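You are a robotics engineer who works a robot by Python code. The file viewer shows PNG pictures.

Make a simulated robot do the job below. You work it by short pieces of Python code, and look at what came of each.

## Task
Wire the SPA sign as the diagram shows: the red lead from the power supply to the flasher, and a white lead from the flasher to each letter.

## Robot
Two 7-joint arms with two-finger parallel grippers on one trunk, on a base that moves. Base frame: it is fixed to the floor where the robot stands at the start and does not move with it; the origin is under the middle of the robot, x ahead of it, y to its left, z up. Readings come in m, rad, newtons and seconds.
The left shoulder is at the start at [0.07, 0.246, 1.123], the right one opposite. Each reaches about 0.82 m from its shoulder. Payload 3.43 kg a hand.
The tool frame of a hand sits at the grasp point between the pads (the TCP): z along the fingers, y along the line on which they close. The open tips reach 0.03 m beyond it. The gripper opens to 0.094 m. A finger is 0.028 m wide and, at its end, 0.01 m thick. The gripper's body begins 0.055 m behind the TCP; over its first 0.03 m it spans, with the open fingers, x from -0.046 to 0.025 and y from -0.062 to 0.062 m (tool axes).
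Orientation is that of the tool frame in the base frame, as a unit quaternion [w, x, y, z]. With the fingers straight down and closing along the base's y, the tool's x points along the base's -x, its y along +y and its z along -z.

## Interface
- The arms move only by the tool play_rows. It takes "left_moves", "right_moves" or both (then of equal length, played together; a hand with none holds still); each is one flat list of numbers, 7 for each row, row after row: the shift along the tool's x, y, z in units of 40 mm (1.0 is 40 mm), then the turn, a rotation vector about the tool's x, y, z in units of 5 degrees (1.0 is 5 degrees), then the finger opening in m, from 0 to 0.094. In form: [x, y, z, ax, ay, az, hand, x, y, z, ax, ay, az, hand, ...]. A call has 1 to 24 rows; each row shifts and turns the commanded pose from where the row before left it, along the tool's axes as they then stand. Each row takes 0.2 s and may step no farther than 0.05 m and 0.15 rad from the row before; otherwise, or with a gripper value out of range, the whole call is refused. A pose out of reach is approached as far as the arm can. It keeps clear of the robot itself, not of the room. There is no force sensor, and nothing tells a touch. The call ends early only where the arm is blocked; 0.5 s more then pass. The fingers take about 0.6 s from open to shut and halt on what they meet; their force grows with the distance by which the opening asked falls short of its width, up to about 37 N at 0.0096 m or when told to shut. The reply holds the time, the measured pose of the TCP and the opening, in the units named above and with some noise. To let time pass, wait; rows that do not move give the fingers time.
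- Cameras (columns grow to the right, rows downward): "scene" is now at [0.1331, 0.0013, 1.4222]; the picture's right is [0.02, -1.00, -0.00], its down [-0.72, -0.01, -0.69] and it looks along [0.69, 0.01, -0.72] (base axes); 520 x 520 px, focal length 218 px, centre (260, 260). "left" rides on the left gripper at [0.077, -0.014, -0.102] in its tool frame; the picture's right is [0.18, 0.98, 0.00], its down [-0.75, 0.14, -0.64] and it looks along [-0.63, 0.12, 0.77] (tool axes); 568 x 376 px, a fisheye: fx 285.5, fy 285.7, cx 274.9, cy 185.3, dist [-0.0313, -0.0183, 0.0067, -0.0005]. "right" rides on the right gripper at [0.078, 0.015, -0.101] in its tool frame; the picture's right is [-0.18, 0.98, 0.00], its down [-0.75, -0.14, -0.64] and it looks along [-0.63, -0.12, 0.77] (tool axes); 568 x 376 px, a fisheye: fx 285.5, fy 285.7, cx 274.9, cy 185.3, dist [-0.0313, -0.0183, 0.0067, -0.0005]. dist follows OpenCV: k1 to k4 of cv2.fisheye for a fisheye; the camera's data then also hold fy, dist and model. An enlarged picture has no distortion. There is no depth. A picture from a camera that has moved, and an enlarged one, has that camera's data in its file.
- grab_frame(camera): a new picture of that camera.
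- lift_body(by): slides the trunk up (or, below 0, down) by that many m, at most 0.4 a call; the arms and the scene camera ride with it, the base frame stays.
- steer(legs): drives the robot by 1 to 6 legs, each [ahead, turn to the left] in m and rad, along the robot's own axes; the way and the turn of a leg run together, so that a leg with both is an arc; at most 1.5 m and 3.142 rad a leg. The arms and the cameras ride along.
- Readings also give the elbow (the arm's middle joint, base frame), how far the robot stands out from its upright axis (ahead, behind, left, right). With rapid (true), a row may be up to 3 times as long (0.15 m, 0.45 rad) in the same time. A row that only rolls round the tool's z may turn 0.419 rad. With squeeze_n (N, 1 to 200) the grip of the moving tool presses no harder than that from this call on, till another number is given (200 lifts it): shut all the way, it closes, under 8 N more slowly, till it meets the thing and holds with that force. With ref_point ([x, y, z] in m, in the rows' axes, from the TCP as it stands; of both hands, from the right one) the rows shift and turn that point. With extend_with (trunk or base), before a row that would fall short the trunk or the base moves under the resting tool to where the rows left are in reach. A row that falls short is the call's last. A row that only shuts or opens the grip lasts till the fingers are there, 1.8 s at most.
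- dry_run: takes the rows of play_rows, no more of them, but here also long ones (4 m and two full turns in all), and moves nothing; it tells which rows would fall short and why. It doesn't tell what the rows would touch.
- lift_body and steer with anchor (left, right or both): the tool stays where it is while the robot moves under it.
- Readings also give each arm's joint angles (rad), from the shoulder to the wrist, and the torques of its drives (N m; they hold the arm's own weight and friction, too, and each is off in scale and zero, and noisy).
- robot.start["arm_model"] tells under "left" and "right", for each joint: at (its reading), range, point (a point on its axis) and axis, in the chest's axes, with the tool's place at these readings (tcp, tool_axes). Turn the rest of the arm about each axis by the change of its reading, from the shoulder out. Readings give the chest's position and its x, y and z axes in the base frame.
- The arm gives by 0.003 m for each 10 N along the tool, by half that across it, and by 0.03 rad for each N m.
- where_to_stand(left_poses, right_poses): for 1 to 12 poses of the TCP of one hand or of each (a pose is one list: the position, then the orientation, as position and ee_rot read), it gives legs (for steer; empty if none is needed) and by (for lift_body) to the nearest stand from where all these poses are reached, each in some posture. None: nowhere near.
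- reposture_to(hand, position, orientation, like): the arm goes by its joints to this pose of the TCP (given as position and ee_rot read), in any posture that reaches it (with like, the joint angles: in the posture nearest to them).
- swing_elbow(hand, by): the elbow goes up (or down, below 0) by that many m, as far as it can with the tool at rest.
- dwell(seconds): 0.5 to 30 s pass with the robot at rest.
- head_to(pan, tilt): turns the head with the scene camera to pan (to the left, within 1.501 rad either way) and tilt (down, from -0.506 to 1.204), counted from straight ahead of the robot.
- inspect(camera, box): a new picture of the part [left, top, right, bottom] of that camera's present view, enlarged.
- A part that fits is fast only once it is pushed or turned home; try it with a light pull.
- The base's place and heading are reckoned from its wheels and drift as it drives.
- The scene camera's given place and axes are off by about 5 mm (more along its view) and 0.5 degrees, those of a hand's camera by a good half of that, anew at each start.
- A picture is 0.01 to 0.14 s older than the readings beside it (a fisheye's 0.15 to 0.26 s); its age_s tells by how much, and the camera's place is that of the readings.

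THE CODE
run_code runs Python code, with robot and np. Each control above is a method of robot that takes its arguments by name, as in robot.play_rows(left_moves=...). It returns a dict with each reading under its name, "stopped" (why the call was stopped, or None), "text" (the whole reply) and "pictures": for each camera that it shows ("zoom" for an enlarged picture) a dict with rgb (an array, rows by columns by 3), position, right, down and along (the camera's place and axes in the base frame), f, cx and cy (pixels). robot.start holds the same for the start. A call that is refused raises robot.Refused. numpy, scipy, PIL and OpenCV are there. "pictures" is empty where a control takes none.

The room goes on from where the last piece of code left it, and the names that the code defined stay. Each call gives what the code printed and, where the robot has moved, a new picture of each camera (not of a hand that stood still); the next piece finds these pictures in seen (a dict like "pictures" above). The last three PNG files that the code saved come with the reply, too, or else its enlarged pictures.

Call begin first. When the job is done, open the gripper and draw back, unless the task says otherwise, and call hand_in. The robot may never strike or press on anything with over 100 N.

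Request:
begin()

```text
The code runs in /workdir/runs/start0.
time: 0.0
left_position: [0.423, 0.0431, 1.2882]
left_ee_rot: [0.002, -0.001, 1.0, 0.0]
left_gripper_width: 0.0941
left_joint angles: [2.796, 0.14, 0.901, 1.255, 0.408, -2.19, 1.557]
left_joint torques: [10.66, 4.56, 2.85, -3.23, 0.01, -0.02, -0.03]
left_elbow: [0.185, 0.2667, 1.3885]
right_position: [0.3462, -0.2451, 1.3289]
right_ee_rot: [-0.001, 0.0, 1.0, 0.001]
right_gripper_width: 0.0939
right_joint angles: [2.96, 0.763, 0.99, 1.578, 0.634, -2.829, 2.025]
right_joint torques: [7.53, -3.8, 4.33, -5.47, 0.03, -0.12, -0.09]
right_elbow: [0.1268, -0.4307, 1.3432]
trunk travel left (down, up): [-0.703, 0.137]
robot x, y, heading: [-0.0011, 0.0005, 0.005]
stands out: [0.475, 0.272, 0.342, 0.508]
chest position: [0.0003, -0.0007, 1.1228]
chest axes: [[1.0, 0.0, -0.0001], [0.0, 1.0, 0.0001], [0.0001, -0.0001, 1.0]]
head pan, tilt: [0.017, 0.803]
at 0 s; pictures: scene, right, left
```

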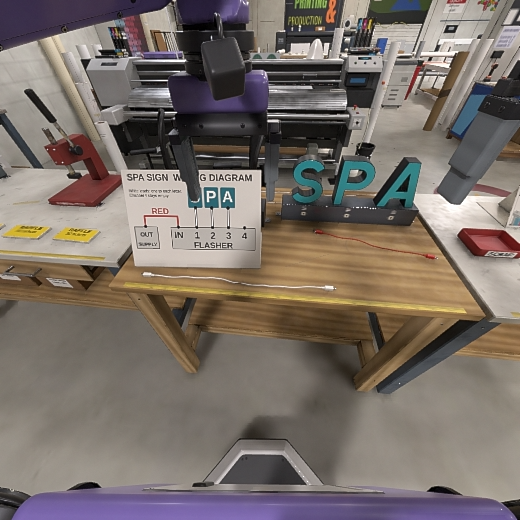

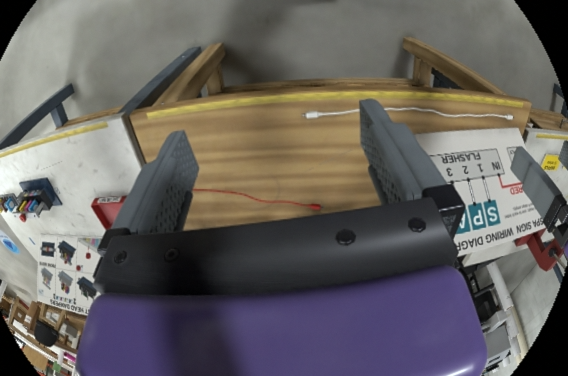

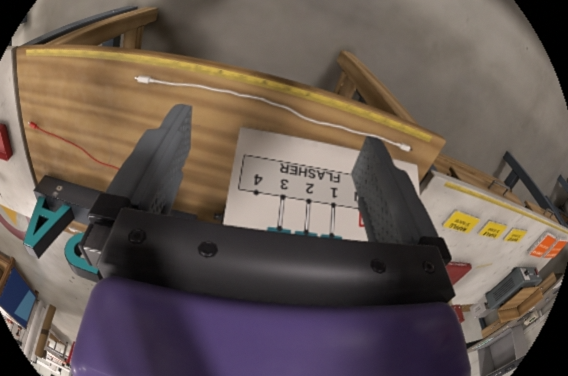

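```python
print(robot.start.keys())
print(robot.start['arm_model'])
r=robot.inspect(camera='scene',box=[110,150,280,300])
r=robot.inspect(camera='scene',box=[265,140,450,290])
print(r['text'])
```

```text
dict_keys(['stopped', 'text', 'time', 'left_position', 'left_ee_rot', 'left_gripper_width', 'left_joint angles', 'left_joint torques', 'left_elbow', 'right_position', 'right_ee_rot', 'right_gripper_width', 'right_joint angles', 'right_joint torques', 'right_elbow', 'trunk travel left (down, up)', 'robot x, y, heading', 'stands out', 'chest position', 'chest axes', 'head pan, tilt', 'pictures', 'arm_model'])
{'left': {'at': [2.79549, 0.14032, 0.90146, 1.25559, 0.40841, -2.18986, 1.55736], 'range': [[-1.15192, 2.96706], [-0.40143, 2.56563], [-2.56563, 2.56563], [0.03491, 2.51327], [-2.86234, 2.86234], [-2.86234, 2.86234], [-3.00197, 3.00197]], 'point': [[0.0699, 0.1772, 0.0001], [0.0699, 0.2464, 0.0001], [0.0991, 0.2585, 0.081], [0.1855, 0.2639, 0.2666], [0.2636, 0.2006, 0.3138], [0.4216, 0.0425, 0.3563], [0.4217, 0.0425, 0.3013]], 'axis': [[0.0, -1.0, 0.0001], [-0.9407, 0.0, 0.3392], [-0.3358, -0.1399, -0.9315], [0.7083, 0.6144, -0.3477], [-0.6944, 0.6949, -0.1868], [-0.8666, -0.0122, 0.4989], [-0.0015, 0.001, 1.0]], 'slides': [False, False, False, False, False, False, False], 'tcp': [0.4219, 0.0423, 0.1663], 'tool_axes': [[-1.0, -0.0012, -0.0015], [-0.0012, 1.0, -0.001], [0.0015, -0.001, -1.0]]}, 'right': {'at': [2.96008, 0.76201, 0.98978, 1.57813, 0.63303, -2.82866, 2.02406], 'range': [[-1.15192, 2.96706], [-0.40143, 2.56563], [-2.56563, 2.56563], [0.03491, 2.51327], [-2.86234, 2.86234], [-2.86234, 2.86234], [-3.00197, 3.00197]], 'point': [[0.0699, -0.177, 0.0001], [0.0699, -0.2462, 0.0001], [0.0812, -0.3061, 0.0619], [0.1268, -0.4281, 0.22], [0.1996, -0.3832, 0.2908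], [0.3459, -0.2445, 0.3962], [0.3459, -0.2445, 0.3412]], 'axis': [[0.0, -1.0, 0.0001], [0.9836, 0.0, -0.1804], [0.1305, -0.6904, 0.7116], [-0.7538, 0.3971, 0.5235], [0.643, 0.6097, 0.4634], [0.7787, 0.3791, -0.5], [0.0003, -0.0001, -1.0]], 'slides': [False, False, False, False, False, False, False], 'tcp': [0.3459, -0.2445, 0.2062], 'tool_axes': [[-1.0, 0.0, -0.0003], [0.0, 1.0, -0.0001], [0.0003, -0.0001, -1.0]]}}
2.81 times; it has an f, cx and cy of its own
at 0 s; pictures: 002_zoom.png, 003_zoom.png
```

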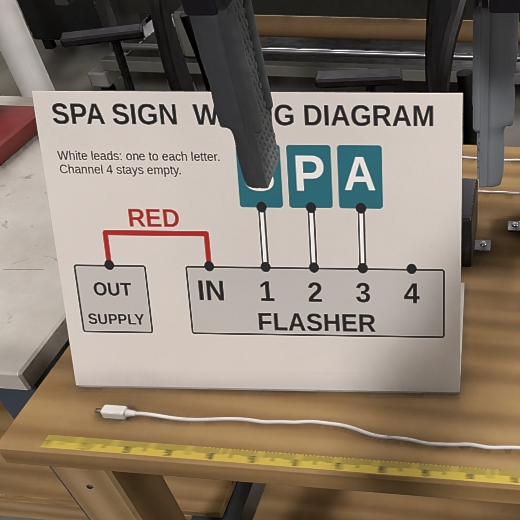

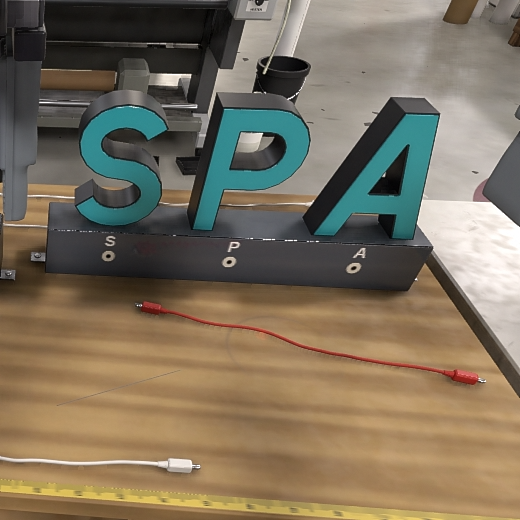

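```python
from scipy.spatial.transform import Rotation as Rot
from PIL import Image, ImageDraw
import cv2, time
S={'r':robot.start}
def upd(r):
    if 'left_position' in r: S['r']=r
    return r
def q2R(q): return Rot.from_quat([q[1],q[2],q[3],q[0]]).as_matrix()
def R2q(R):
    q=Rot.from_matrix(R).as_quat(); return [q[3],q[0],q[1],q[2]]
def pose(h):
    r=S['r']; return np.array(r[h+'_position']), q2R(r[h+'_ee_rot'])
GR={'left':0.094,'right':0.094}
CMD={}
def plan(p0,R0,p1,R1,g,step=0.04,astep=0.12,n=None):
    p0=np.array(p0,float);p1=np.array(p1,float)
    rv=Rot.from_matrix(R0.T@R1).as_rotvec()
    if n is None: n=max(1,int(np.ceil(max(np.linalg.norm(p1-p0)/step,np.linalg.norm(rv)/astep))))
    rows=[];Rc=R0.copy()
    for i in range(n):
        d=Rc.T@((p1-p0)/n)
        rows.append(list(d/0.04)+list(rv/n/np.radians(5))+[g])
        Rc=Rc@Rot.from_rotvec(rv/n).as_matrix()
    return rows
def flat(rows): return [float(x) for r in rows for x in r]
def state(r=None):
    r=r or S['r']
    for h in ('left','right'):
        print(h,np.round(r[h+'_position'],4),np.round(r[h+'_ee_rot'],3),'w',r[h+'_gripper_width'],'elb',r[h+'_elbow'])
    print('t',r['time'],'base',r['robot x, y, heading'],'chest',r['chest position'])
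def goto(h,p=None,R=None,g=None,step=0.04,astep=0.12,dry=False,**kw):
    p0,R0=pose(h)
    if p is None:p=p0
    if R is None:R=R0
    if g is None:g=GR[h]
    rows=plan(p0,R0,p,R,g,step,astep)
    if dry:
        r=robot.dry_run(**{h+'_moves':flat(plan(p0,R0,p,R,g,n=min(24,len(rows))))}); print(r['text']); return r
    GR[h]=g
    for i in range(0,len(rows),24):
        r=upd(robot.play_rows(**{h+'_moves':flat(rows[i:i+24])},**kw))
        if r['stopped']:
            print('STOPPED',r['stopped']);break
    p2,R2=pose(h)
    e=np.linalg.norm(p2-p); a=np.linalg.norm(Rot.from_matrix(R2.T@R).as_rotvec())
    if e>0.004 or a>0.03: print('off',h,np.round(p2-p,4),round(a,3))
    return r
def Rdown(yaw=0,pitch=0):
    # yaw about base z; pitch: fingers tilt forward
    return Rot.from_euler('z',yaw,degrees=True).as_matrix()@Rot.from_euler('y',-pitch,degrees=True).as_matrix()@np.diag([-1.,1,-1])
def ray(pic,u,v):
    cx,cy,f=pic['cx'],pic['cy'],pic['f']
    if pic.get('dist') is not None and len(pic.get('dist')):
        K=np.array([[f,0,cx],[0,pic.get('fy',f),cy],[0,0,1.]])
        x,y=cv2.fisheye.undistortPoints(np.array([[[u,v]]],float),K,np.array(pic['dist'],float))[0,0]
    else: x,y=(u-cx)/f,(v-cy)/f
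    d=np.array(pic['along'])+x*np.array(pic['right'])+y*np.array(pic['down'])
    return np.array(pic['position'],float),d/np.linalg.norm(d)
def onz(pic,u,v,z):
    o,d=ray(pic,u,v); return o+d*(z-o[2])/d[2]
def proj(pic,P):
    d=np.array(P,float)-np.array(pic['position'])
    c=np.array([d@pic['right'],d@pic['down'],d@pic['along']])
    f=pic['f']
    if pic.get('dist') is not None and len(pic.get('dist')):
        K=np.array([[f,0,pic['cx']],[0,pic.get('fy',f),pic['cy']],[0,0,1.]])
        return cv2.fisheye.projectPoints(c.reshape(1,1,3),np.zeros(3),np.zeros(3),K,np.array(pic['dist'],float))[0][0,0]
    return np.array([pic['cx']+f*c[0]/c[2],pic['cy']+f*c[1]/c[2]])
def tri(rays):
    A=np.zeros((3,3));b=np.zeros(3)
    for o,d in rays:
        M=np.eye(3)-np.outer(d,d);A+=M;b+=M@o
    P=np.linalg.solve(A,b)
    return P,[round(float(np.linalg.norm(np.cross(P-o,d))),4) for o,d in rays]
def zoom(cam,box):
    return robot.inspect(camera=cam,box=[int(b) for b in box])['pictures']['zoom']
def grab(cam): return robot.grab_frame(camera=cam)['pictures'][cam]
P0=robot.start['pictures']
print({k:v for k,v in P0['left'].items() if k!='rgb'})
# table height by triangulation, white plug right end
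print(tri([ray(P0['scene'],330,288),ray(P0['right'],312,115),ray(P0['left'],143,80)]))
print(tri([ray(P0['scene'],148,274),ray(P0['right'],509,117),ray(P0['left'],405,148)]))
print(tri([ray(P0['scene'],319,232),ray(P0['right'],316,208)]))
goto('left',[0.35,0.33,1.33],Rdown(),dry=True)
```

```text
{'position': array([0.3451, 0.0269, 1.391 ]), 'right': array([-0.1849,  0.9828, -0.0025]), 'down': array([0.752 , 0.1432, 0.6435]), 'along': array([ 0.6327,  0.1171, -0.7655]), 'f': 285.5, 'cx': 274.9, 'cy': 185.3, 'fy': 285.7, 'dist': array([-0.0313, -0.0183,  0.0067, -0.0005]), 'model': 'fisheye', 'age_s': 0.215}
(array([ 0.54260031, -0.20289737,  0.88211601]), [0.0046, 0.0028, 0.0039])
(array([0.60805593, 0.38914668, 0.86099123]), [0.0041, 0.0033, 0.0044])
(array([ 0.81695305, -0.21935346,  0.88000063]), [0.0024, 0.0024])
left hand would fall short: row 7, 8 (row 7: joint 1, 6 at its end (1 is at the shoulder); short by 0.017 m and 0.0 rad; another posture of the arm reaches the last pose; with extend_with the robot looks for a place from which the rows are in reach)
at 0 s; pictures: scene
```

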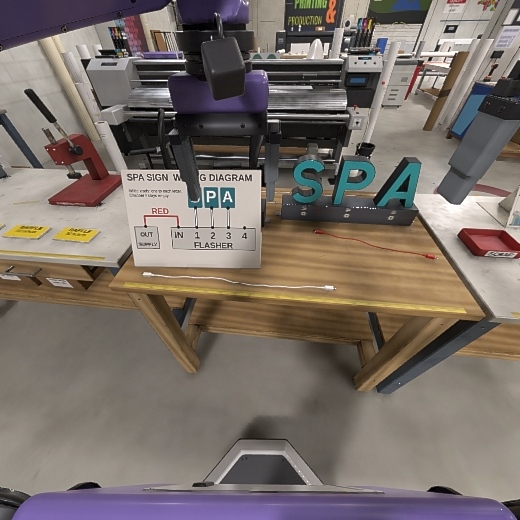

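```python
goto('left',[0.42,0.33,1.27],Rdown(),dry=True)
goto('left',[0.42,0.33,1.27],Rdown())
r=upd(robot.lift_body(by=0.13)); state()
print(r['text'])
```

```text
every row is in reach
left [0.4185 0.3304 1.398 ] [ 0.    -0.001  1.    -0.001] w 0.0941 elb [0.1384, 0.4511, 1.4499]
right [ 0.346  -0.2436  1.4571] [-0.001  0.     1.     0.001] w 0.0939 elb [0.126, -0.4292, 1.4703]
t 4.4 base [-0.0011, 0.0005, 0.005] chest [-0.0007, 0.0004, 1.2525]
time: 4.4
left_position: [0.4185, 0.3304, 1.398]
left_ee_rot: [0.0, -0.001, 1.0, -0.001]
left_gripper_width: 0.0941
left_joint angles: [2.909, 0.852, 0.768, 1.534, 0.18, -2.532, 1.491]
left_joint torques: [9.86, -7.47, 5.18, -1.87, 0.1, -0.11, -0.02]
left_elbow: [0.1384, 0.4511, 1.4499]
right_position: [0.346, -0.2436, 1.4571]
right_ee_rot: [-0.001, 0.0, 1.0, 0.001]
right_gripper_width: 0.0939
right_joint angles: [2.958, 0.761, 0.991, 1.576, 0.635, -2.831, 2.026]
right_joint torques: [8.15, -4.25, 3.99, -5.69, 0.09, -0.21, -0.1]
right_elbow: [0.126, -0.4292, 1.4703]
trunk travel left (down, up): [-0.833, 0.007]
robot x, y, heading: [-0.0011, 0.0005, 0.005]
stands out: [0.467, 0.272, 0.529, 0.507]
chest position: [-0.0007, 0.0004, 1.2525]
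chest axes: [[1.0, 0.0, -0.0003], [0.0, 1.0, -0.0001], [0.0003, 0.0001, 1.0]]
head pan, tilt: [0.017, 0.803]
at 4 s; pictures: scene, right, left
```

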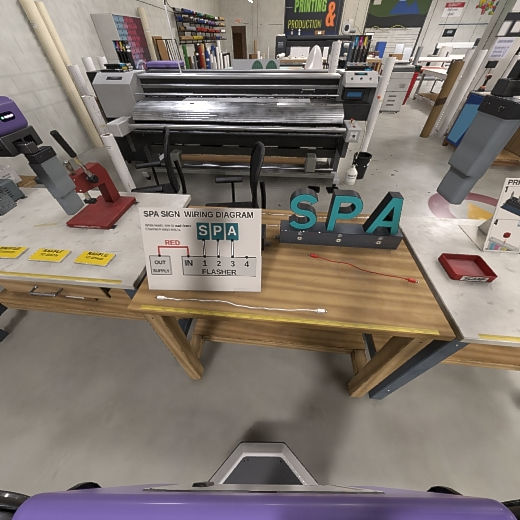

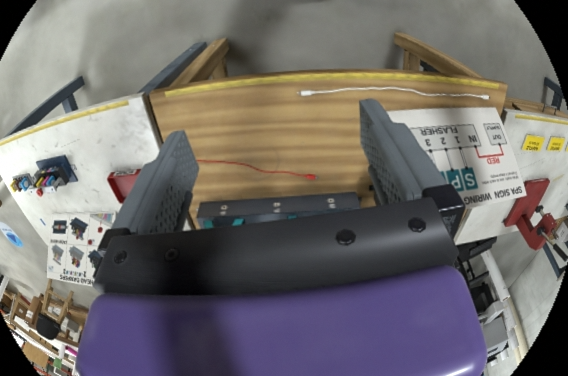

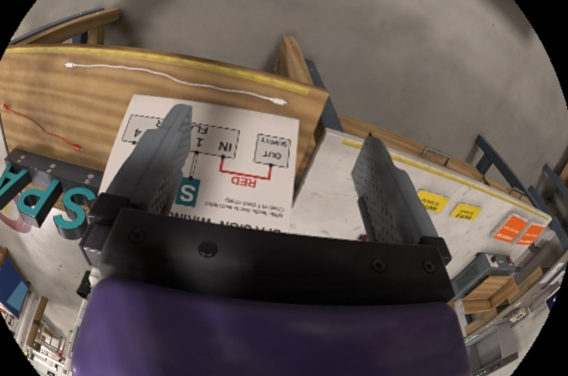

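```python
z1=zoom('scene',[120,180,300,340]);z2=zoom('scene',[220,180,320,280]);z3=zoom('scene',[270,170,450,320])
P1=dict(seen)
for n,(u,v) in dict(bl=(149,290),br=(261,291),tl=(138,208),tr=(262,208)).items(): print(n,onz(P1['scene'],u,v,0.87))
print(tri([ray(P0['scene'],121,170),ray(P1['scene'],138,208)]))
print(tri([ray(P0['scene'],261,170),ray(P1['scene'],262,208)]))
```

```text
bl [0.62395059 0.43464788 0.87      ]
br [0.62650522 0.00601627 0.87      ]
tl [1.18560405 0.70579325 0.87      ]
tr [1.19743473 0.00814371 0.87      ]
(array([0.76443784, 0.4229246 , 1.14295063]), [0.0008, 0.0008])
(array([0.76896622, 0.00727573, 1.1442266 ]), [0.0018, 0.0018])
at 4 s; pictures: 010_zoom.png, 011_zoom.png, 012_zoom.png
```

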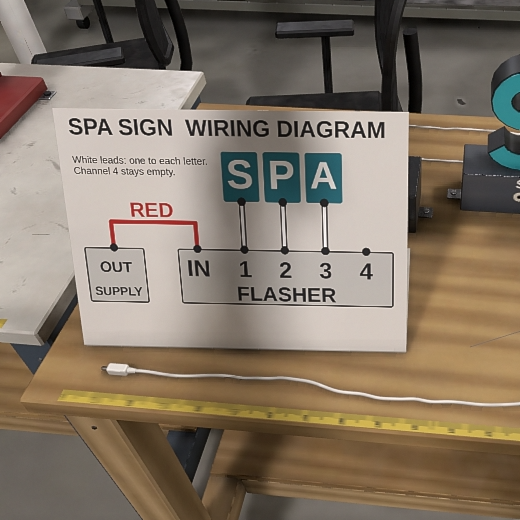

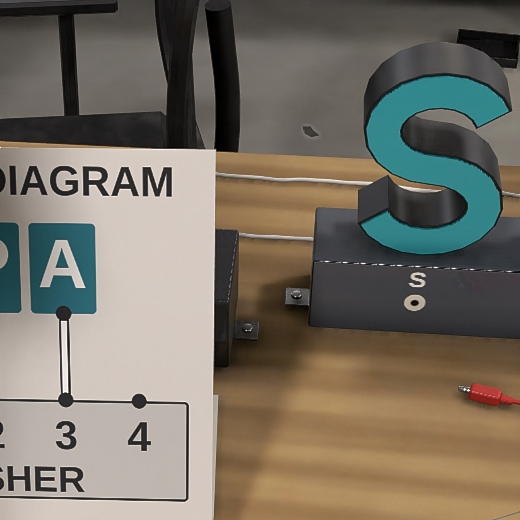

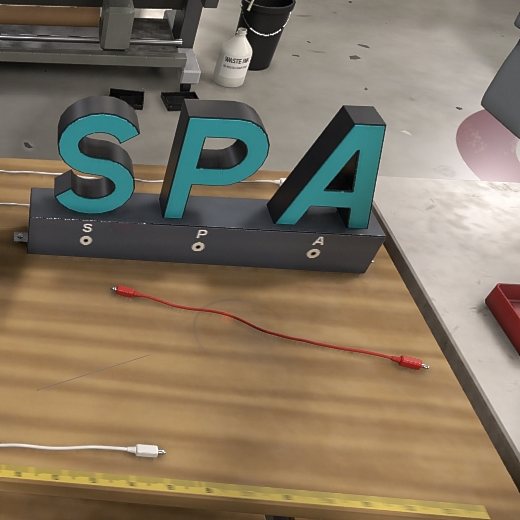

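```python
sc=P1['scene']
for n,(u,v) in dict(fl=(128,309),fr=(453,339),bl=(200,219),br=(397,230),signl=(279,243),signr=(398,250),tab=(275,239),fltab=(268,245)).items(): print(n,onz(sc,u,v,0.87))
for n,(u,v) in dict(legl=(198,380),legr=(353,398),leg3=(372,400)).items(): print(n,onz(sc,u,v,0.0))
print(tri([ray(P0['scene'],238,439),ray(P1['scene'],240,443)]))
print(tri([ray(P0['scene'],286,440),ray(P1['scene'],285,444)]))
print(tri([ray(P0['scene'],109,287),ray(P1['scene'],128,309)]))
print(tri([ray(P0['scene'],486,318),ray(P1['scene'],453,339)]))
for n,(u,v) in dict(S=(86,240),P=(198,246),A=(313,253)).items(): print(n,onz(z3,u,v,0.91))
r=robot.where_to_stand(left_poses=[[0.85,0.2,1.25]+R2q(Rdown(0,-20)),[0.85,0.1,0.92]+R2q(Rdown())],right_poses=[[0.85,-0.3,0.92]+R2q(Rdown()),[1.1,-0.3,0.89]+R2q(Rdown())]);print(r['text'])
```

```text
fl [0.54013324 0.47875257 0.87      ]
fr [ 0.44841487 -0.61342115  0.87      ]
bl [1.08682532 0.33518889 0.87      ]
br [ 1.01052613 -0.66848072  0.87      ]
signl [ 0.90285544 -0.07459748  0.87      ]
signr [ 0.86424085 -0.61215667  0.87      ]
tab [ 0.93127276 -0.05674126  0.87      ]
fltab [ 0.88802962 -0.02293008  0.87      ]
legl [5.47837417e-01 4.08437470e-01 2.22044605e-16]
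legr [ 4.63941056e-01 -5.63299677e-01 -2.22044605e-16]
leg3 [ 0.45530993 -0.67622356  0.        ]
(array([0.20920747, 0.07853491, 0.46281186]), [0.0011, 0.0011])
(array([ 0.21573581, -0.0969615 ,  0.37569594]), [0.0035, 0.0035])
(array([0.53136665, 0.47012589, 0.88327333]), [0.0011, 0.0011])
(array([ 0.42543727, -0.57166458,  0.91691167]), [0.0014, 0.0014])
S [ 0.89265965 -0.16545072  0.91      ]
P [ 0.88127033 -0.33728748  0.91      ]
A [ 0.86786275 -0.50947902  0.91      ]
legs: None
by: None
at 4 s; pictures: scene
```

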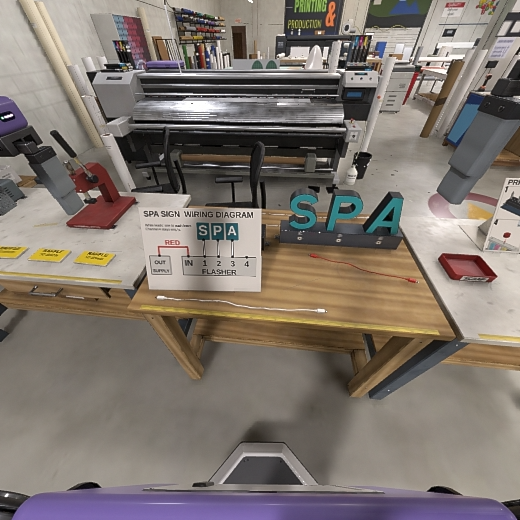

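```python
r=upd(robot.steer(legs=[[0.18,-0.085]])); state(); print(r['stopped'],r['stands out'])
```

```text
left [0.629  0.2839 1.3984] [-0.003  0.04   0.999 -0.001] w 0.0941 elb [0.357, 0.4302, 1.4475]
right [ 0.5094 -0.2797  1.4578] [-0.001  0.042  0.999  0.   ] w 0.0939 elb [0.2696, -0.4412, 1.4722]
t 6.4 base [0.1818, -0.0091, -0.086] chest [0.1837, -0.0082, 1.2515]
None [0.471, 0.272, 0.528, 0.507]
at 6 s; pictures: scene, right, left
```

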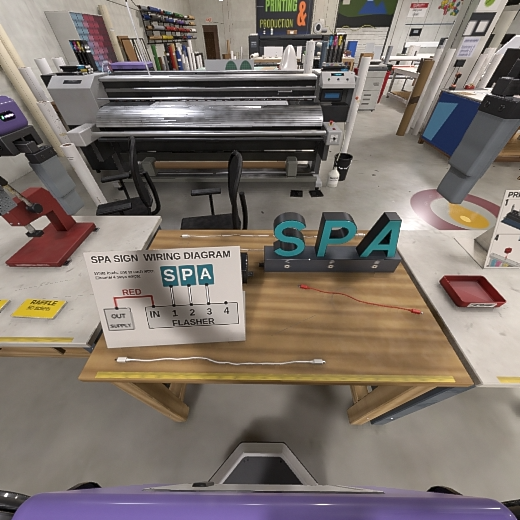

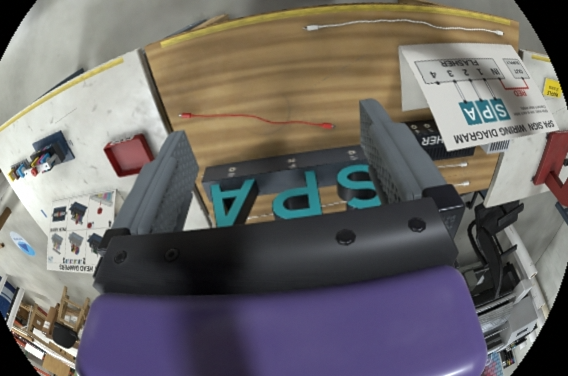

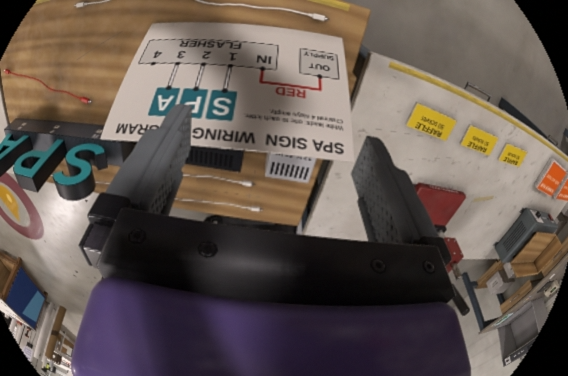

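```python
P2=dict(seen)
goto('left',[0.80,0.18,1.33],Rdown(-5,-15),dry=True)
goto('left',[0.85,0.18,1.33],Rdown(-5,0),dry=True)
goto('left',[0.78,0.2,1.33],Rdown(-5,-5),dry=True)
```

```text
left hand would fall short: row 6 (row 6: joint 6 at its end (1 is at the shoulder); short by 0.011 m and 0.017 rad; no clear posture reaches the last pose from here; it does with the base 0.1 m ahead and 0.0 to the left; it does with the tool turned by [0.332, -0.401, -0.087] rad about the base axes; with extend_with the robot looks for a place from which the rows are in reach)
left hand would fall short: row 7 (row 7: the arm is stretched; short by 0.013 m and 0.0 rad; no clear posture reaches the last pose from here; it does with the base 0.1 m ahead and 0.0 to the left; it does with the tool turned by [0.332, -0.401, 0.0] rad about the base axes; with extend_with the robot looks for a place from which the rows are in reach)
every row is in reach
at 6 s; pictures: scene
```

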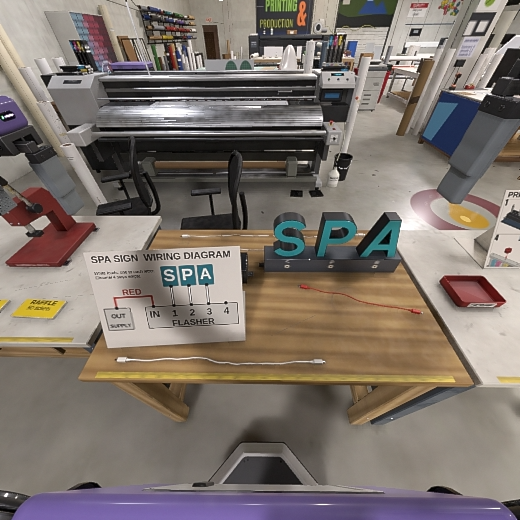

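```python
goto('left',[0.83,0.2,1.30],Rdown(-5,0));state()
z=zoom('left',[130,20,420,220])
```

```text
left [0.8288 0.2009 1.3011] [0.002 0.046 0.999 0.   ] w 0.0941 elb [0.5163, 0.285, 1.3981]
right [ 0.5064 -0.2797  1.4577] [ 0.     0.042  0.999 -0.001] w 0.0939 elb [0.2711, -0.4407, 1.4702]
t 8.9 base [0.1816, -0.0091, -0.086] chest [0.1819, -0.0066, 1.2497]
at 9 s; pictures: scene, right, left, 022_zoom.png
```

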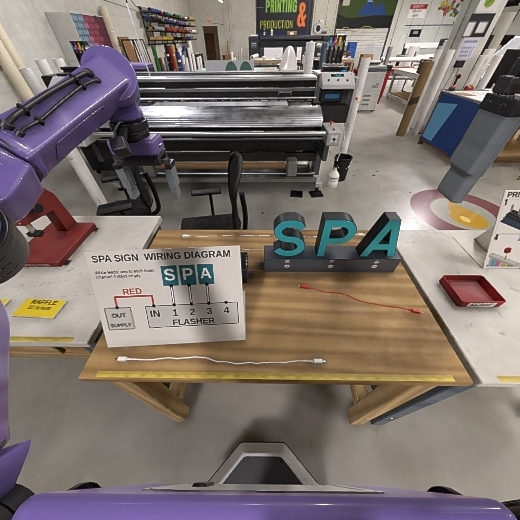

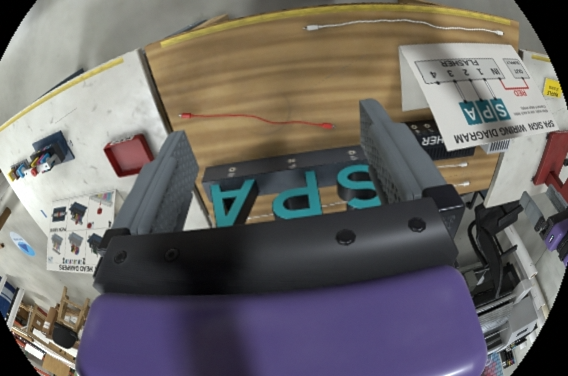

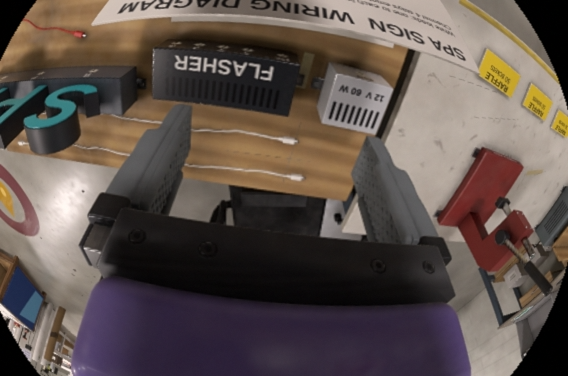

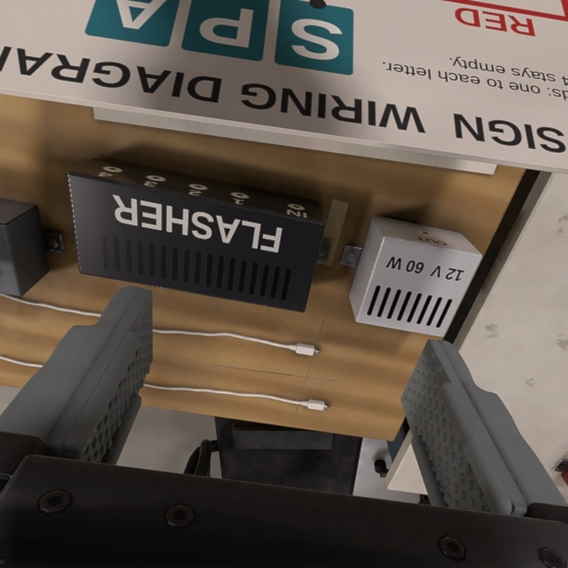

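```python
P3=dict(seen); Z3=z
za=zoom('right',[380,20,568,200])
zb=zoom('left',[0,60,190,200])
zc=zoom('scene',[170,190,410,290])
```

```text
at 9 s; pictures: 024_zoom.png, 025_zoom.png, 026_zoom.png
```

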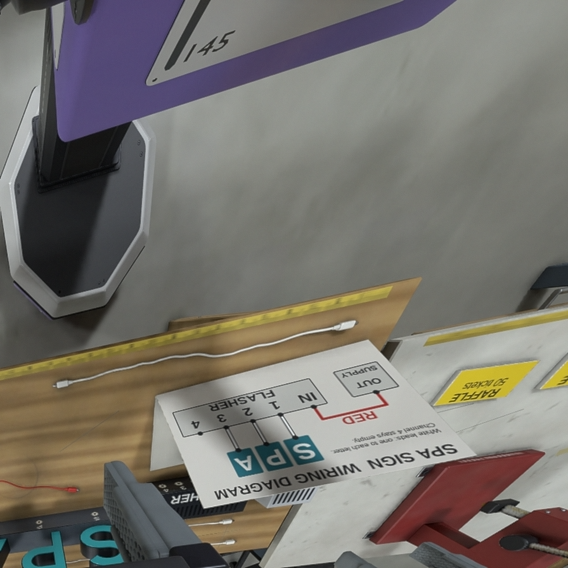

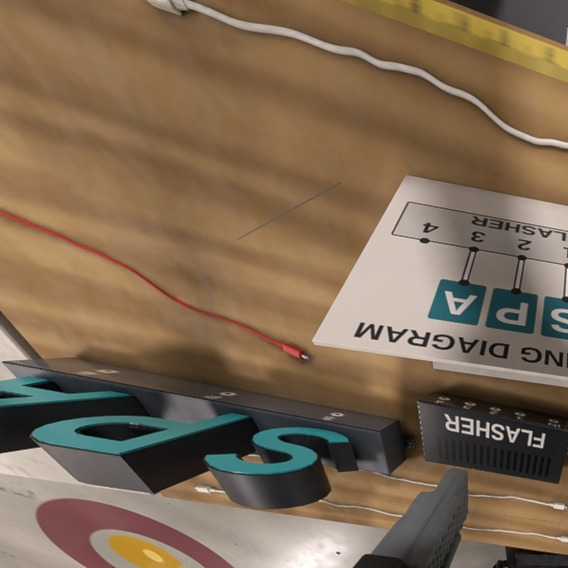

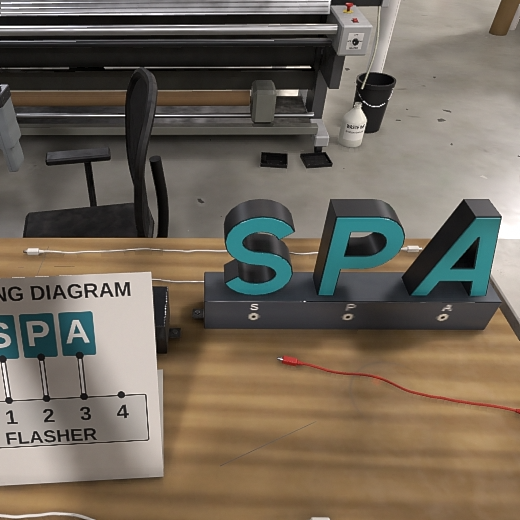

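```python
goto('right',[0.68,-0.2,1.2],Rdown(60,10),dry=True)
```

```text
every row is in reach
at 9 s; pictures: scene
```

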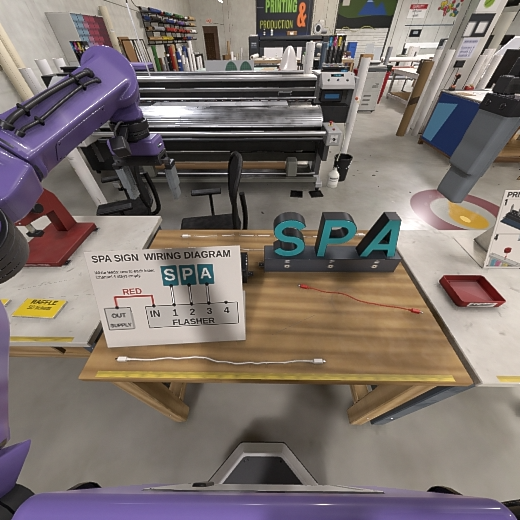

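```python
goto('right',[0.68,-0.2,1.2],Rdown(60,10))
goto('right',[0.70,-0.15,1.08],Rdown(85,30));state()
z=zoom('right',[150,10,420,220])
```

```text
left [0.8302 0.1991 1.3017] [0.002 0.046 0.999 0.   ] w 0.0941 elb [0.5196, 0.2886, 1.3946]
right [ 0.6989 -0.152   1.0781] [ 0.193 -0.653  0.712  0.173] w 0.0939 elb [0.4301, -0.4483, 1.1691]
t 12.9 base [0.1816, -0.0091, -0.086] chest [0.1837, -0.0069, 1.2486]
at 13 s; pictures: scene, right, 031_zoom.png
```

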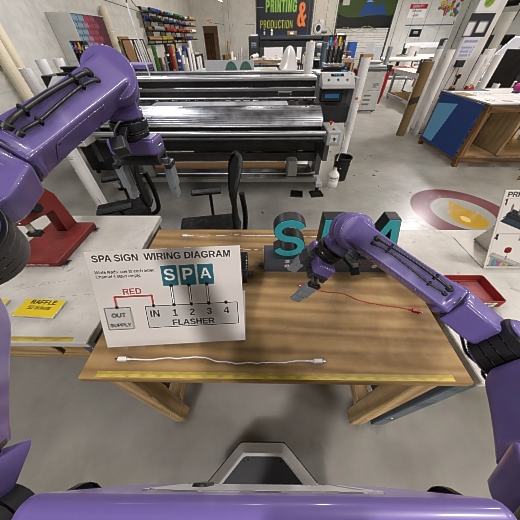

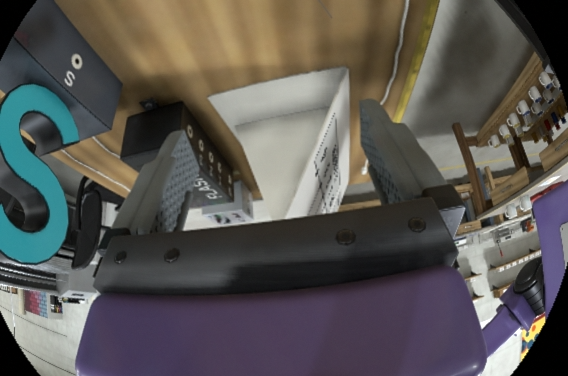

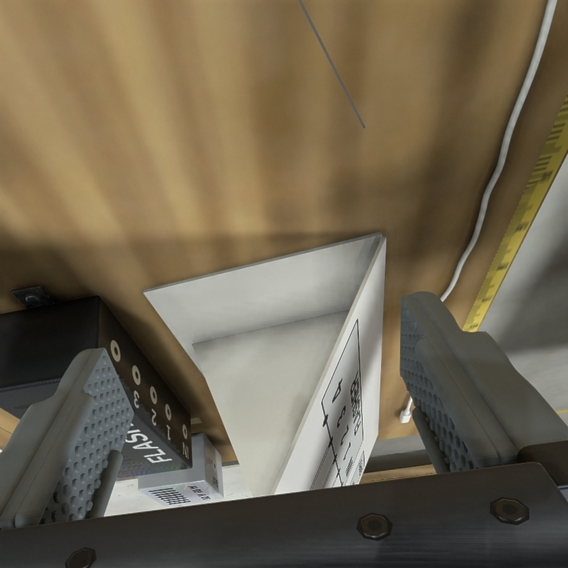

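```python
P4=dict(seen);Z4=z
print('rear corner',onz(Z4,147,292,0.875),'front',onz(Z4,383,236,0.875))
goto('right',[0.62,-0.28,1.25],Rdown(20,10))
goto('left',[0.6,0.3,1.38],Rdown(-5,0))
r=upd(robot.head_to(pan=0.9,tilt=0.8)); HL=grab('scene')
r=upd(robot.head_to(pan=-0.9,tilt=0.8)); HR=grab('scene')
Image.fromarray(np.hstack([HL['rgb'],HR['rgb']])).save('lr.png')
r=upd(robot.head_to(pan=0,tilt=0.8))
```

```text
rear corner [0.81463617 0.01310205 0.875     ] front [0.625865   0.01616764 0.875     ]
at 23 s; pictures: scene, right, left, lr.png
```

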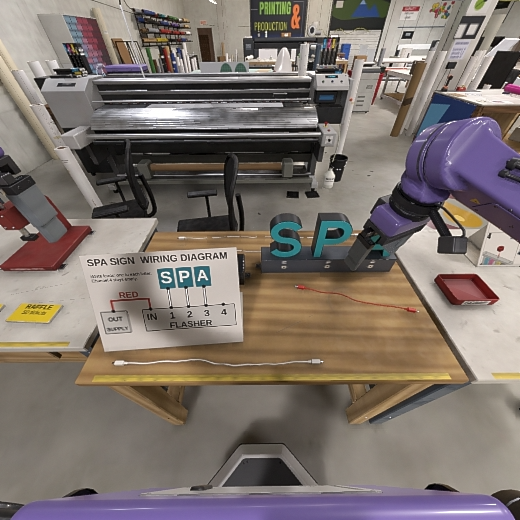

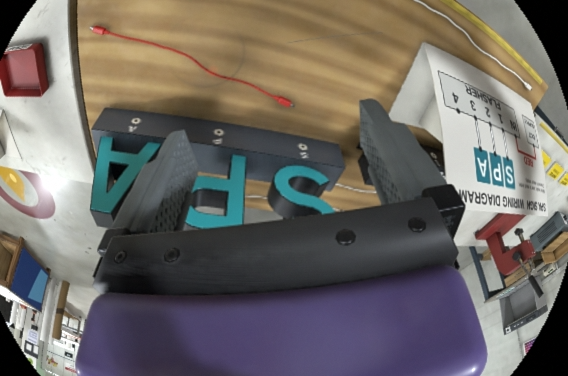

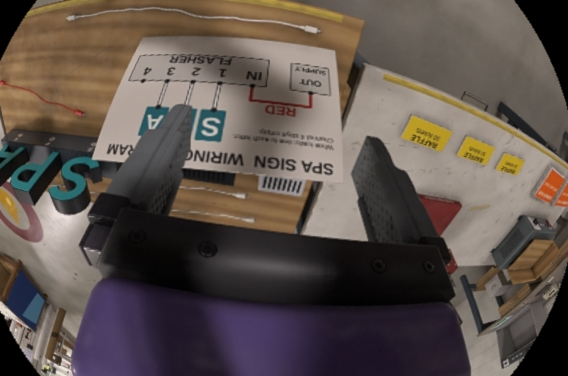

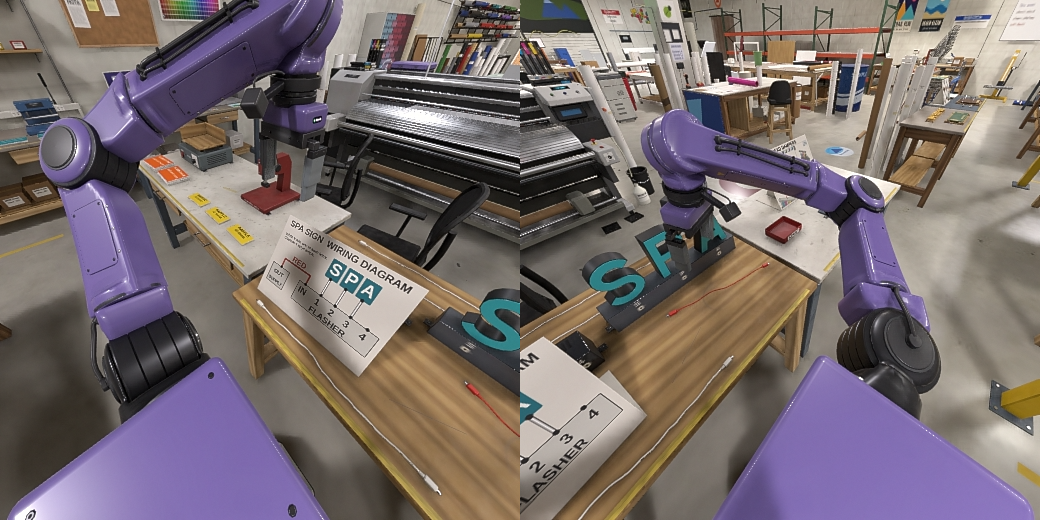

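```python
P5=dict(seen)
def projN(pic,P):
    d=P-np.array(pic['position'])
    c=np.stack([d@pic['right'],d@pic['down'],d@pic['along']],-1)
    f=pic['f']
    if pic.get('dist') is not None and len(pic.get('dist')):
        rr=np.hypot(c[...,0],c[...,1])+1e-12; th=np.arctan2(rr,c[...,2]); k=pic['dist']
        td=th*(1+k[0]*th**2+k[1]*th**4+k[2]*th**6+k[3]*th**8)
        u=pic['cx']+f*td*c[...,0]/rr; v=pic['cy']+pic.get('fy',f)*td*c[...,1]/rr
        bad=th>1.35
    else:
        u=pic['cx']+f*c[...,0]/c[...,2];v=pic['cy']+f*c[...,1]/c[...,2]; bad=c[...,2]<=0
    u=np.where(bad,-10,u);v=np.where(bad,-10,v)
    return u,v
def ortho(pic,z,x0,x1,y0,y1,res=0.002,grid=0.1):
    xs=np.arange(x1,x0,-res);ys=np.arange(y1,y0,-res)
    X,Y=np.meshgrid(xs,ys,indexing='ij')
    u,v=projN(pic,np.stack([X,Y,np.full_like(X,z)],-1))
    im=Image.fromarray(cv2.remap(np.ascontiguousarray(pic['rgb']),u.astype(np.float32),v.astype(np.float32),cv2.INTER_CUBIC))
    d=ImageDraw.Draw(im,'RGBA')
    if grid:
        for x in np.arange(np.ceil(x0/grid)*grid,x1,grid):
            r=(x1-x)/res;d.line([(0,r),(im.width,r)],fill=(0,255,255,70));d.text((2,r),'%.2f'%x,fill=(255,255,0,255))
        for y in np.arange(np.ceil(y0/grid)*grid,y1,grid):
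            c=(y1-y)/res;d.line([(c,0),(c,im.height)],fill=(0,255,255,70));d.text((c+2,2),'%.2f'%y,fill=(255,255,0,255))
    return im
print('card',tri([ray(P5['scene'],34,313),ray(P5['left'],427,130),ray(HL,240,234),ray(P3['left'],499,72)]))
print('plug',tri([ray(P5['scene'],119,363),ray(P5['left'],311,29),ray(HL,261,304)]))
a=ortho(P5['left'],0.875,0.4,1.25,-0.1,1.1);b=ortho(HL,0.875,0.4,1.25,-0.1,1.1)
Image.fromarray(np.hstack([np.array(a),np.array(b)])).save('o1.png')
ortho(P5['scene'],0.875,0.35,1.25,-1.1,1.0).save('o2.png')
ortho(P3['left'],0.875,0.7,1.25,-0.7,0.6,res=0.0012).save('o3.png')
```

```text
card (array([0.79110453, 0.73312662, 0.87139398]), [0.0107, 0.0062, 0.0047, 0.0042])
plug (array([0.59300928, 0.37573669, 0.86615407]), [0.0111, 0.0058, 0.0068])
at 23 s; pictures: o1.png, o2.png, o3.png
```

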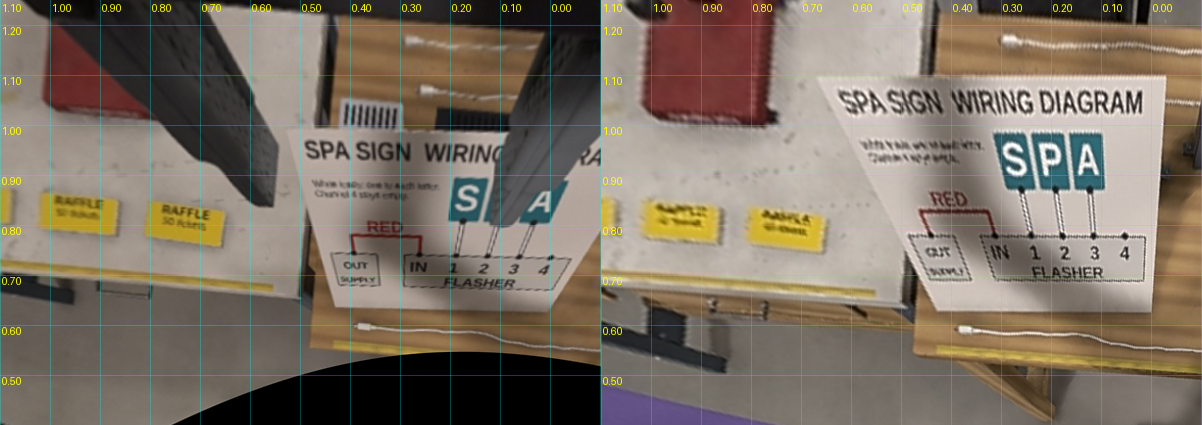

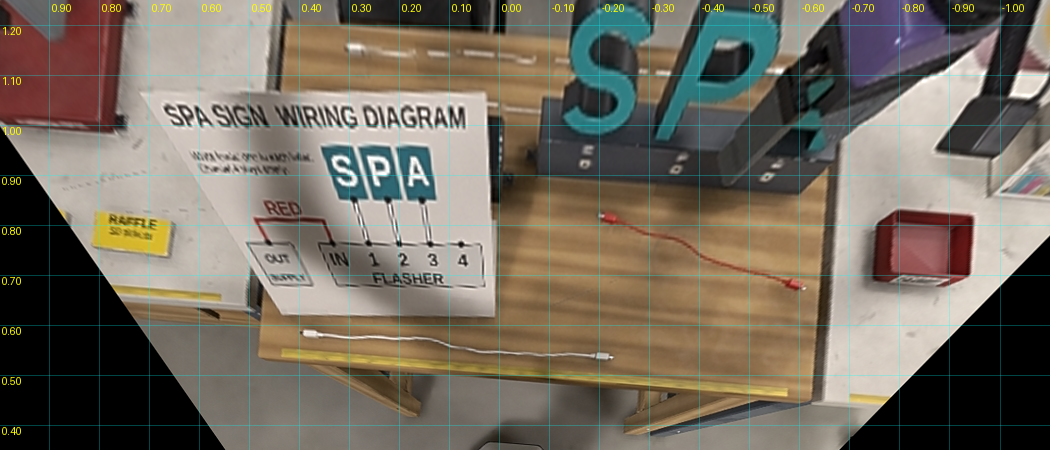

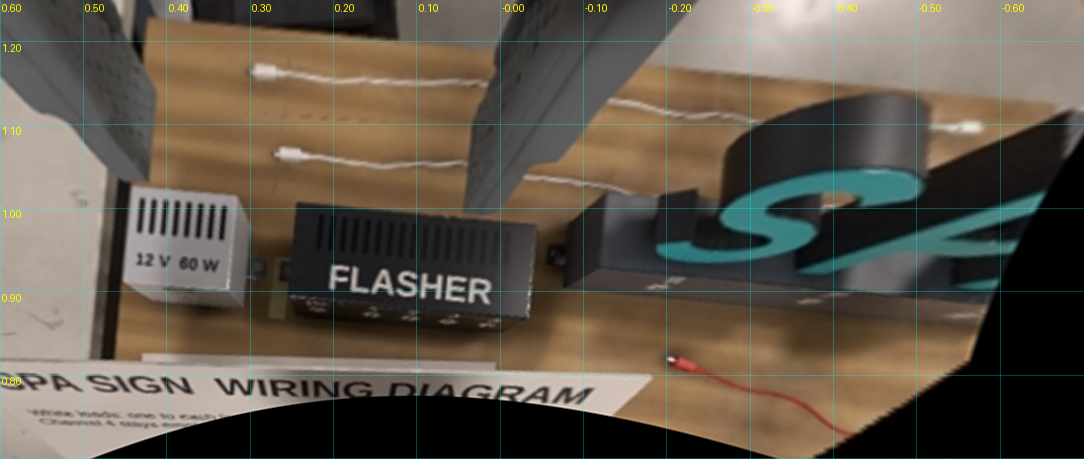

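```python
AM=robot.start['arm_model']
def fk(h,q):
    m=AM[h];R=np.eye(3);t=np.zeros(3);pts=[]
    for i in range(7):
        p=np.array(m['point'][i]);a=np.array(m['axis'][i]);a=a/np.linalg.norm(a)
        pts.append(R@p+t)
        Ri=Rot.from_rotvec(a*(q[i]-m['at'][i])).as_matrix()
        t=t+R@(p-Ri@p);R=R@Ri
    return R@np.array(m['tcp'])+t,R@np.array(m['tool_axes']).T,pts
def chest():
    r=S['r'];return np.array(r['chest position']),np.array(r['chest axes']).T
for h in('left','right'):
    p,R,pts=fk(h,S['r'][h+'_joint angles']);c,Rc=chest();print(c+Rc@p,pose(h)[0],S['r'][h+'_joint angles'])
    m=np.array(AM[h]['point']);print(np.linalg.norm(m[3]-m[1]),np.linalg.norm(m[5]-m[3]))
goto('right',[0.62,-0.28,1.25],Rdown(100,0))
goto('right',[0.60,-0.3,1.2],Rdown(150,10))
print(S['r']['right_joint angles'])
```

```text
[0.5974718  0.30023442 1.37846149] [0.5976 0.2996 1.3796] [2.974, 0.993, 0.771, 1.691, 0.185, -2.595, 1.607]
0.2910186591955918 0.33586792046874614
[ 0.62015568 -0.2783716   1.2513501 ] [ 0.6215 -0.2788  1.2507] [1.843, 1.047, 1.808, 1.93, -0.525, -2.272, 1.323]
0.2910003951887351 0.335797870749652
[1.651, 1.054, 1.859, 1.855, -0.229, -2.541, -0.794]
at 28 s; pictures: scene, right
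```

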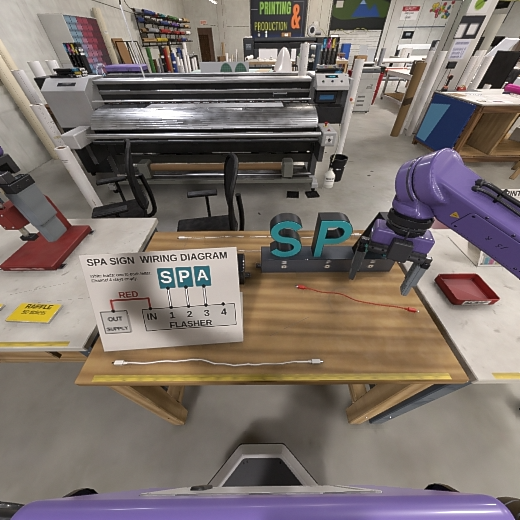

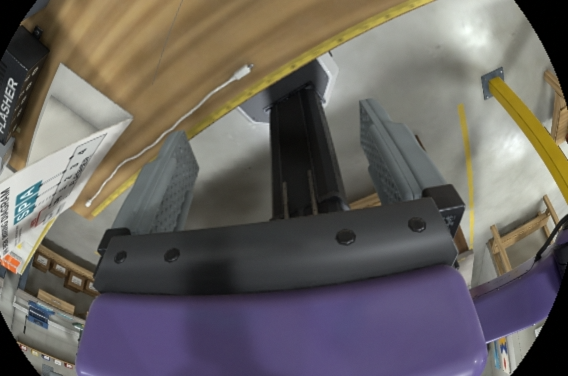

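```python
P6=dict(seen)
goto('right',[0.56,-0.32,1.15],Rdown(150,35))
A=grab('right')
goto('right',[0.50,-0.45,1.10],Rdown(125,40))
B=grab('right')
Image.fromarray(A['rgb']).save('a.png');state()
```

```text
left [0.599  0.3    1.3785] [-0.002  0.042  0.999  0.   ] w 0.0941 elb [0.3418, 0.4583, 1.4233]
right [ 0.4995 -0.448   1.1005] [-0.156  0.833 -0.435 -0.304] w 0.0939 elb [0.2338, -0.552, 1.2486]
t 30.5 base [0.1817, -0.0091, -0.086] chest [0.1825, -0.0055, 1.2509]
at 31 s; pictures: scene, right, a.png
```

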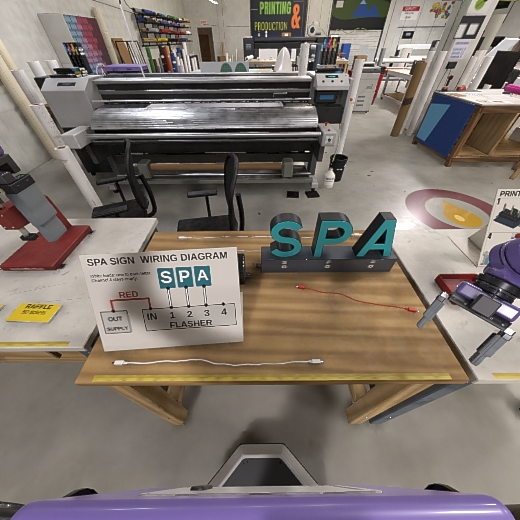

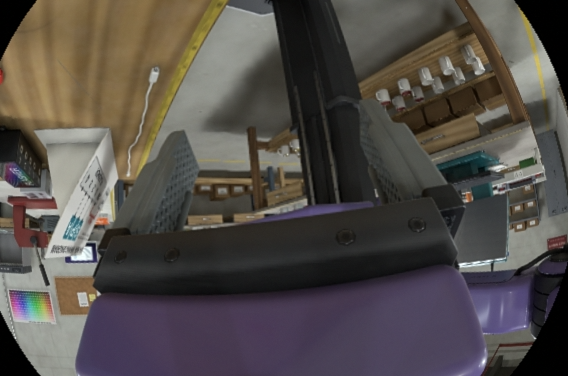

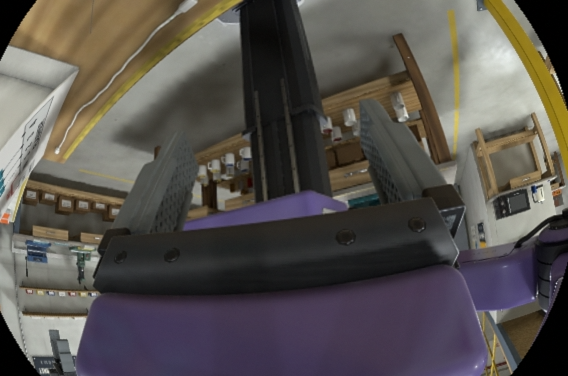

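```python
print('chest corner',tri([ray(A,308,190),ray(B,318,205),ray(za,65,142)]))
print('chest corner',tri([ray(A,308,190),ray(za,65,142)]))
print('column joint',tri([ray(A,320,111),ray(B,356,104)]))
for u,v in[(45,315),(100,308),(150,240),(10,225)]:print(onz(za,u,v,0.15))
# board top corners
print('tl',tri([ray(P2['scene'],82,252),ray(P2['left'],351,160),ray(P5['left'],342,175),ray(P3['left'],470,62)]))
print('tr',tri([ray(P2['scene'],240,245),ray(P2['left'],102,139),ray(P5['left'],92,160),ray(P3['left'],92,23)]))
print('bl',tri([ray(P2['scene'],107,348),ray(P2['left'],343,38),ray(P5['left'],335,45)]))
print('br',tri([ray(P2['scene'],246,340),ray(P2['left'],152,24),ray(P5['left'],142,37),ray(Z4,383,236)]))
```

```text
chest corner (array([ 0.28920886, -0.17715238,  1.08269426]), [0.003, 0.0072, 0.0051])
chest corner (array([ 0.29454455, -0.17650209,  1.08512247]), [0.0006, 0.0006])
column joint (array([ 0.07087502, -0.11554675,  0.83152929]), [0.0024, 0.0024])
[ 0.40372131 -0.15935996  0.15      ]
[0.44265123 0.06126519 0.15      ]
[0.30760953 0.2501544  0.15      ]
[ 0.13989492 -0.22786536  0.15      ]
tl (array([0.77521066, 0.42100085, 1.14092723]), [0.0112, 0.0083, 0.0031, 0.008])
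tr (array([0.77524761, 0.00907482, 1.14159512]), [0.0026, 0.0036, 0.0032, 0.0023])
bl (array([0.62878092, 0.4351899 , 0.87046303]), [0.0076, 0.009, 0.0057])
br (array([0.62477851, 0.00825683, 0.87801666]), [0.0082, 0.0041, 0.0027, 0.0036])
at 31 s; pictures: none, as the robot has not moved
```

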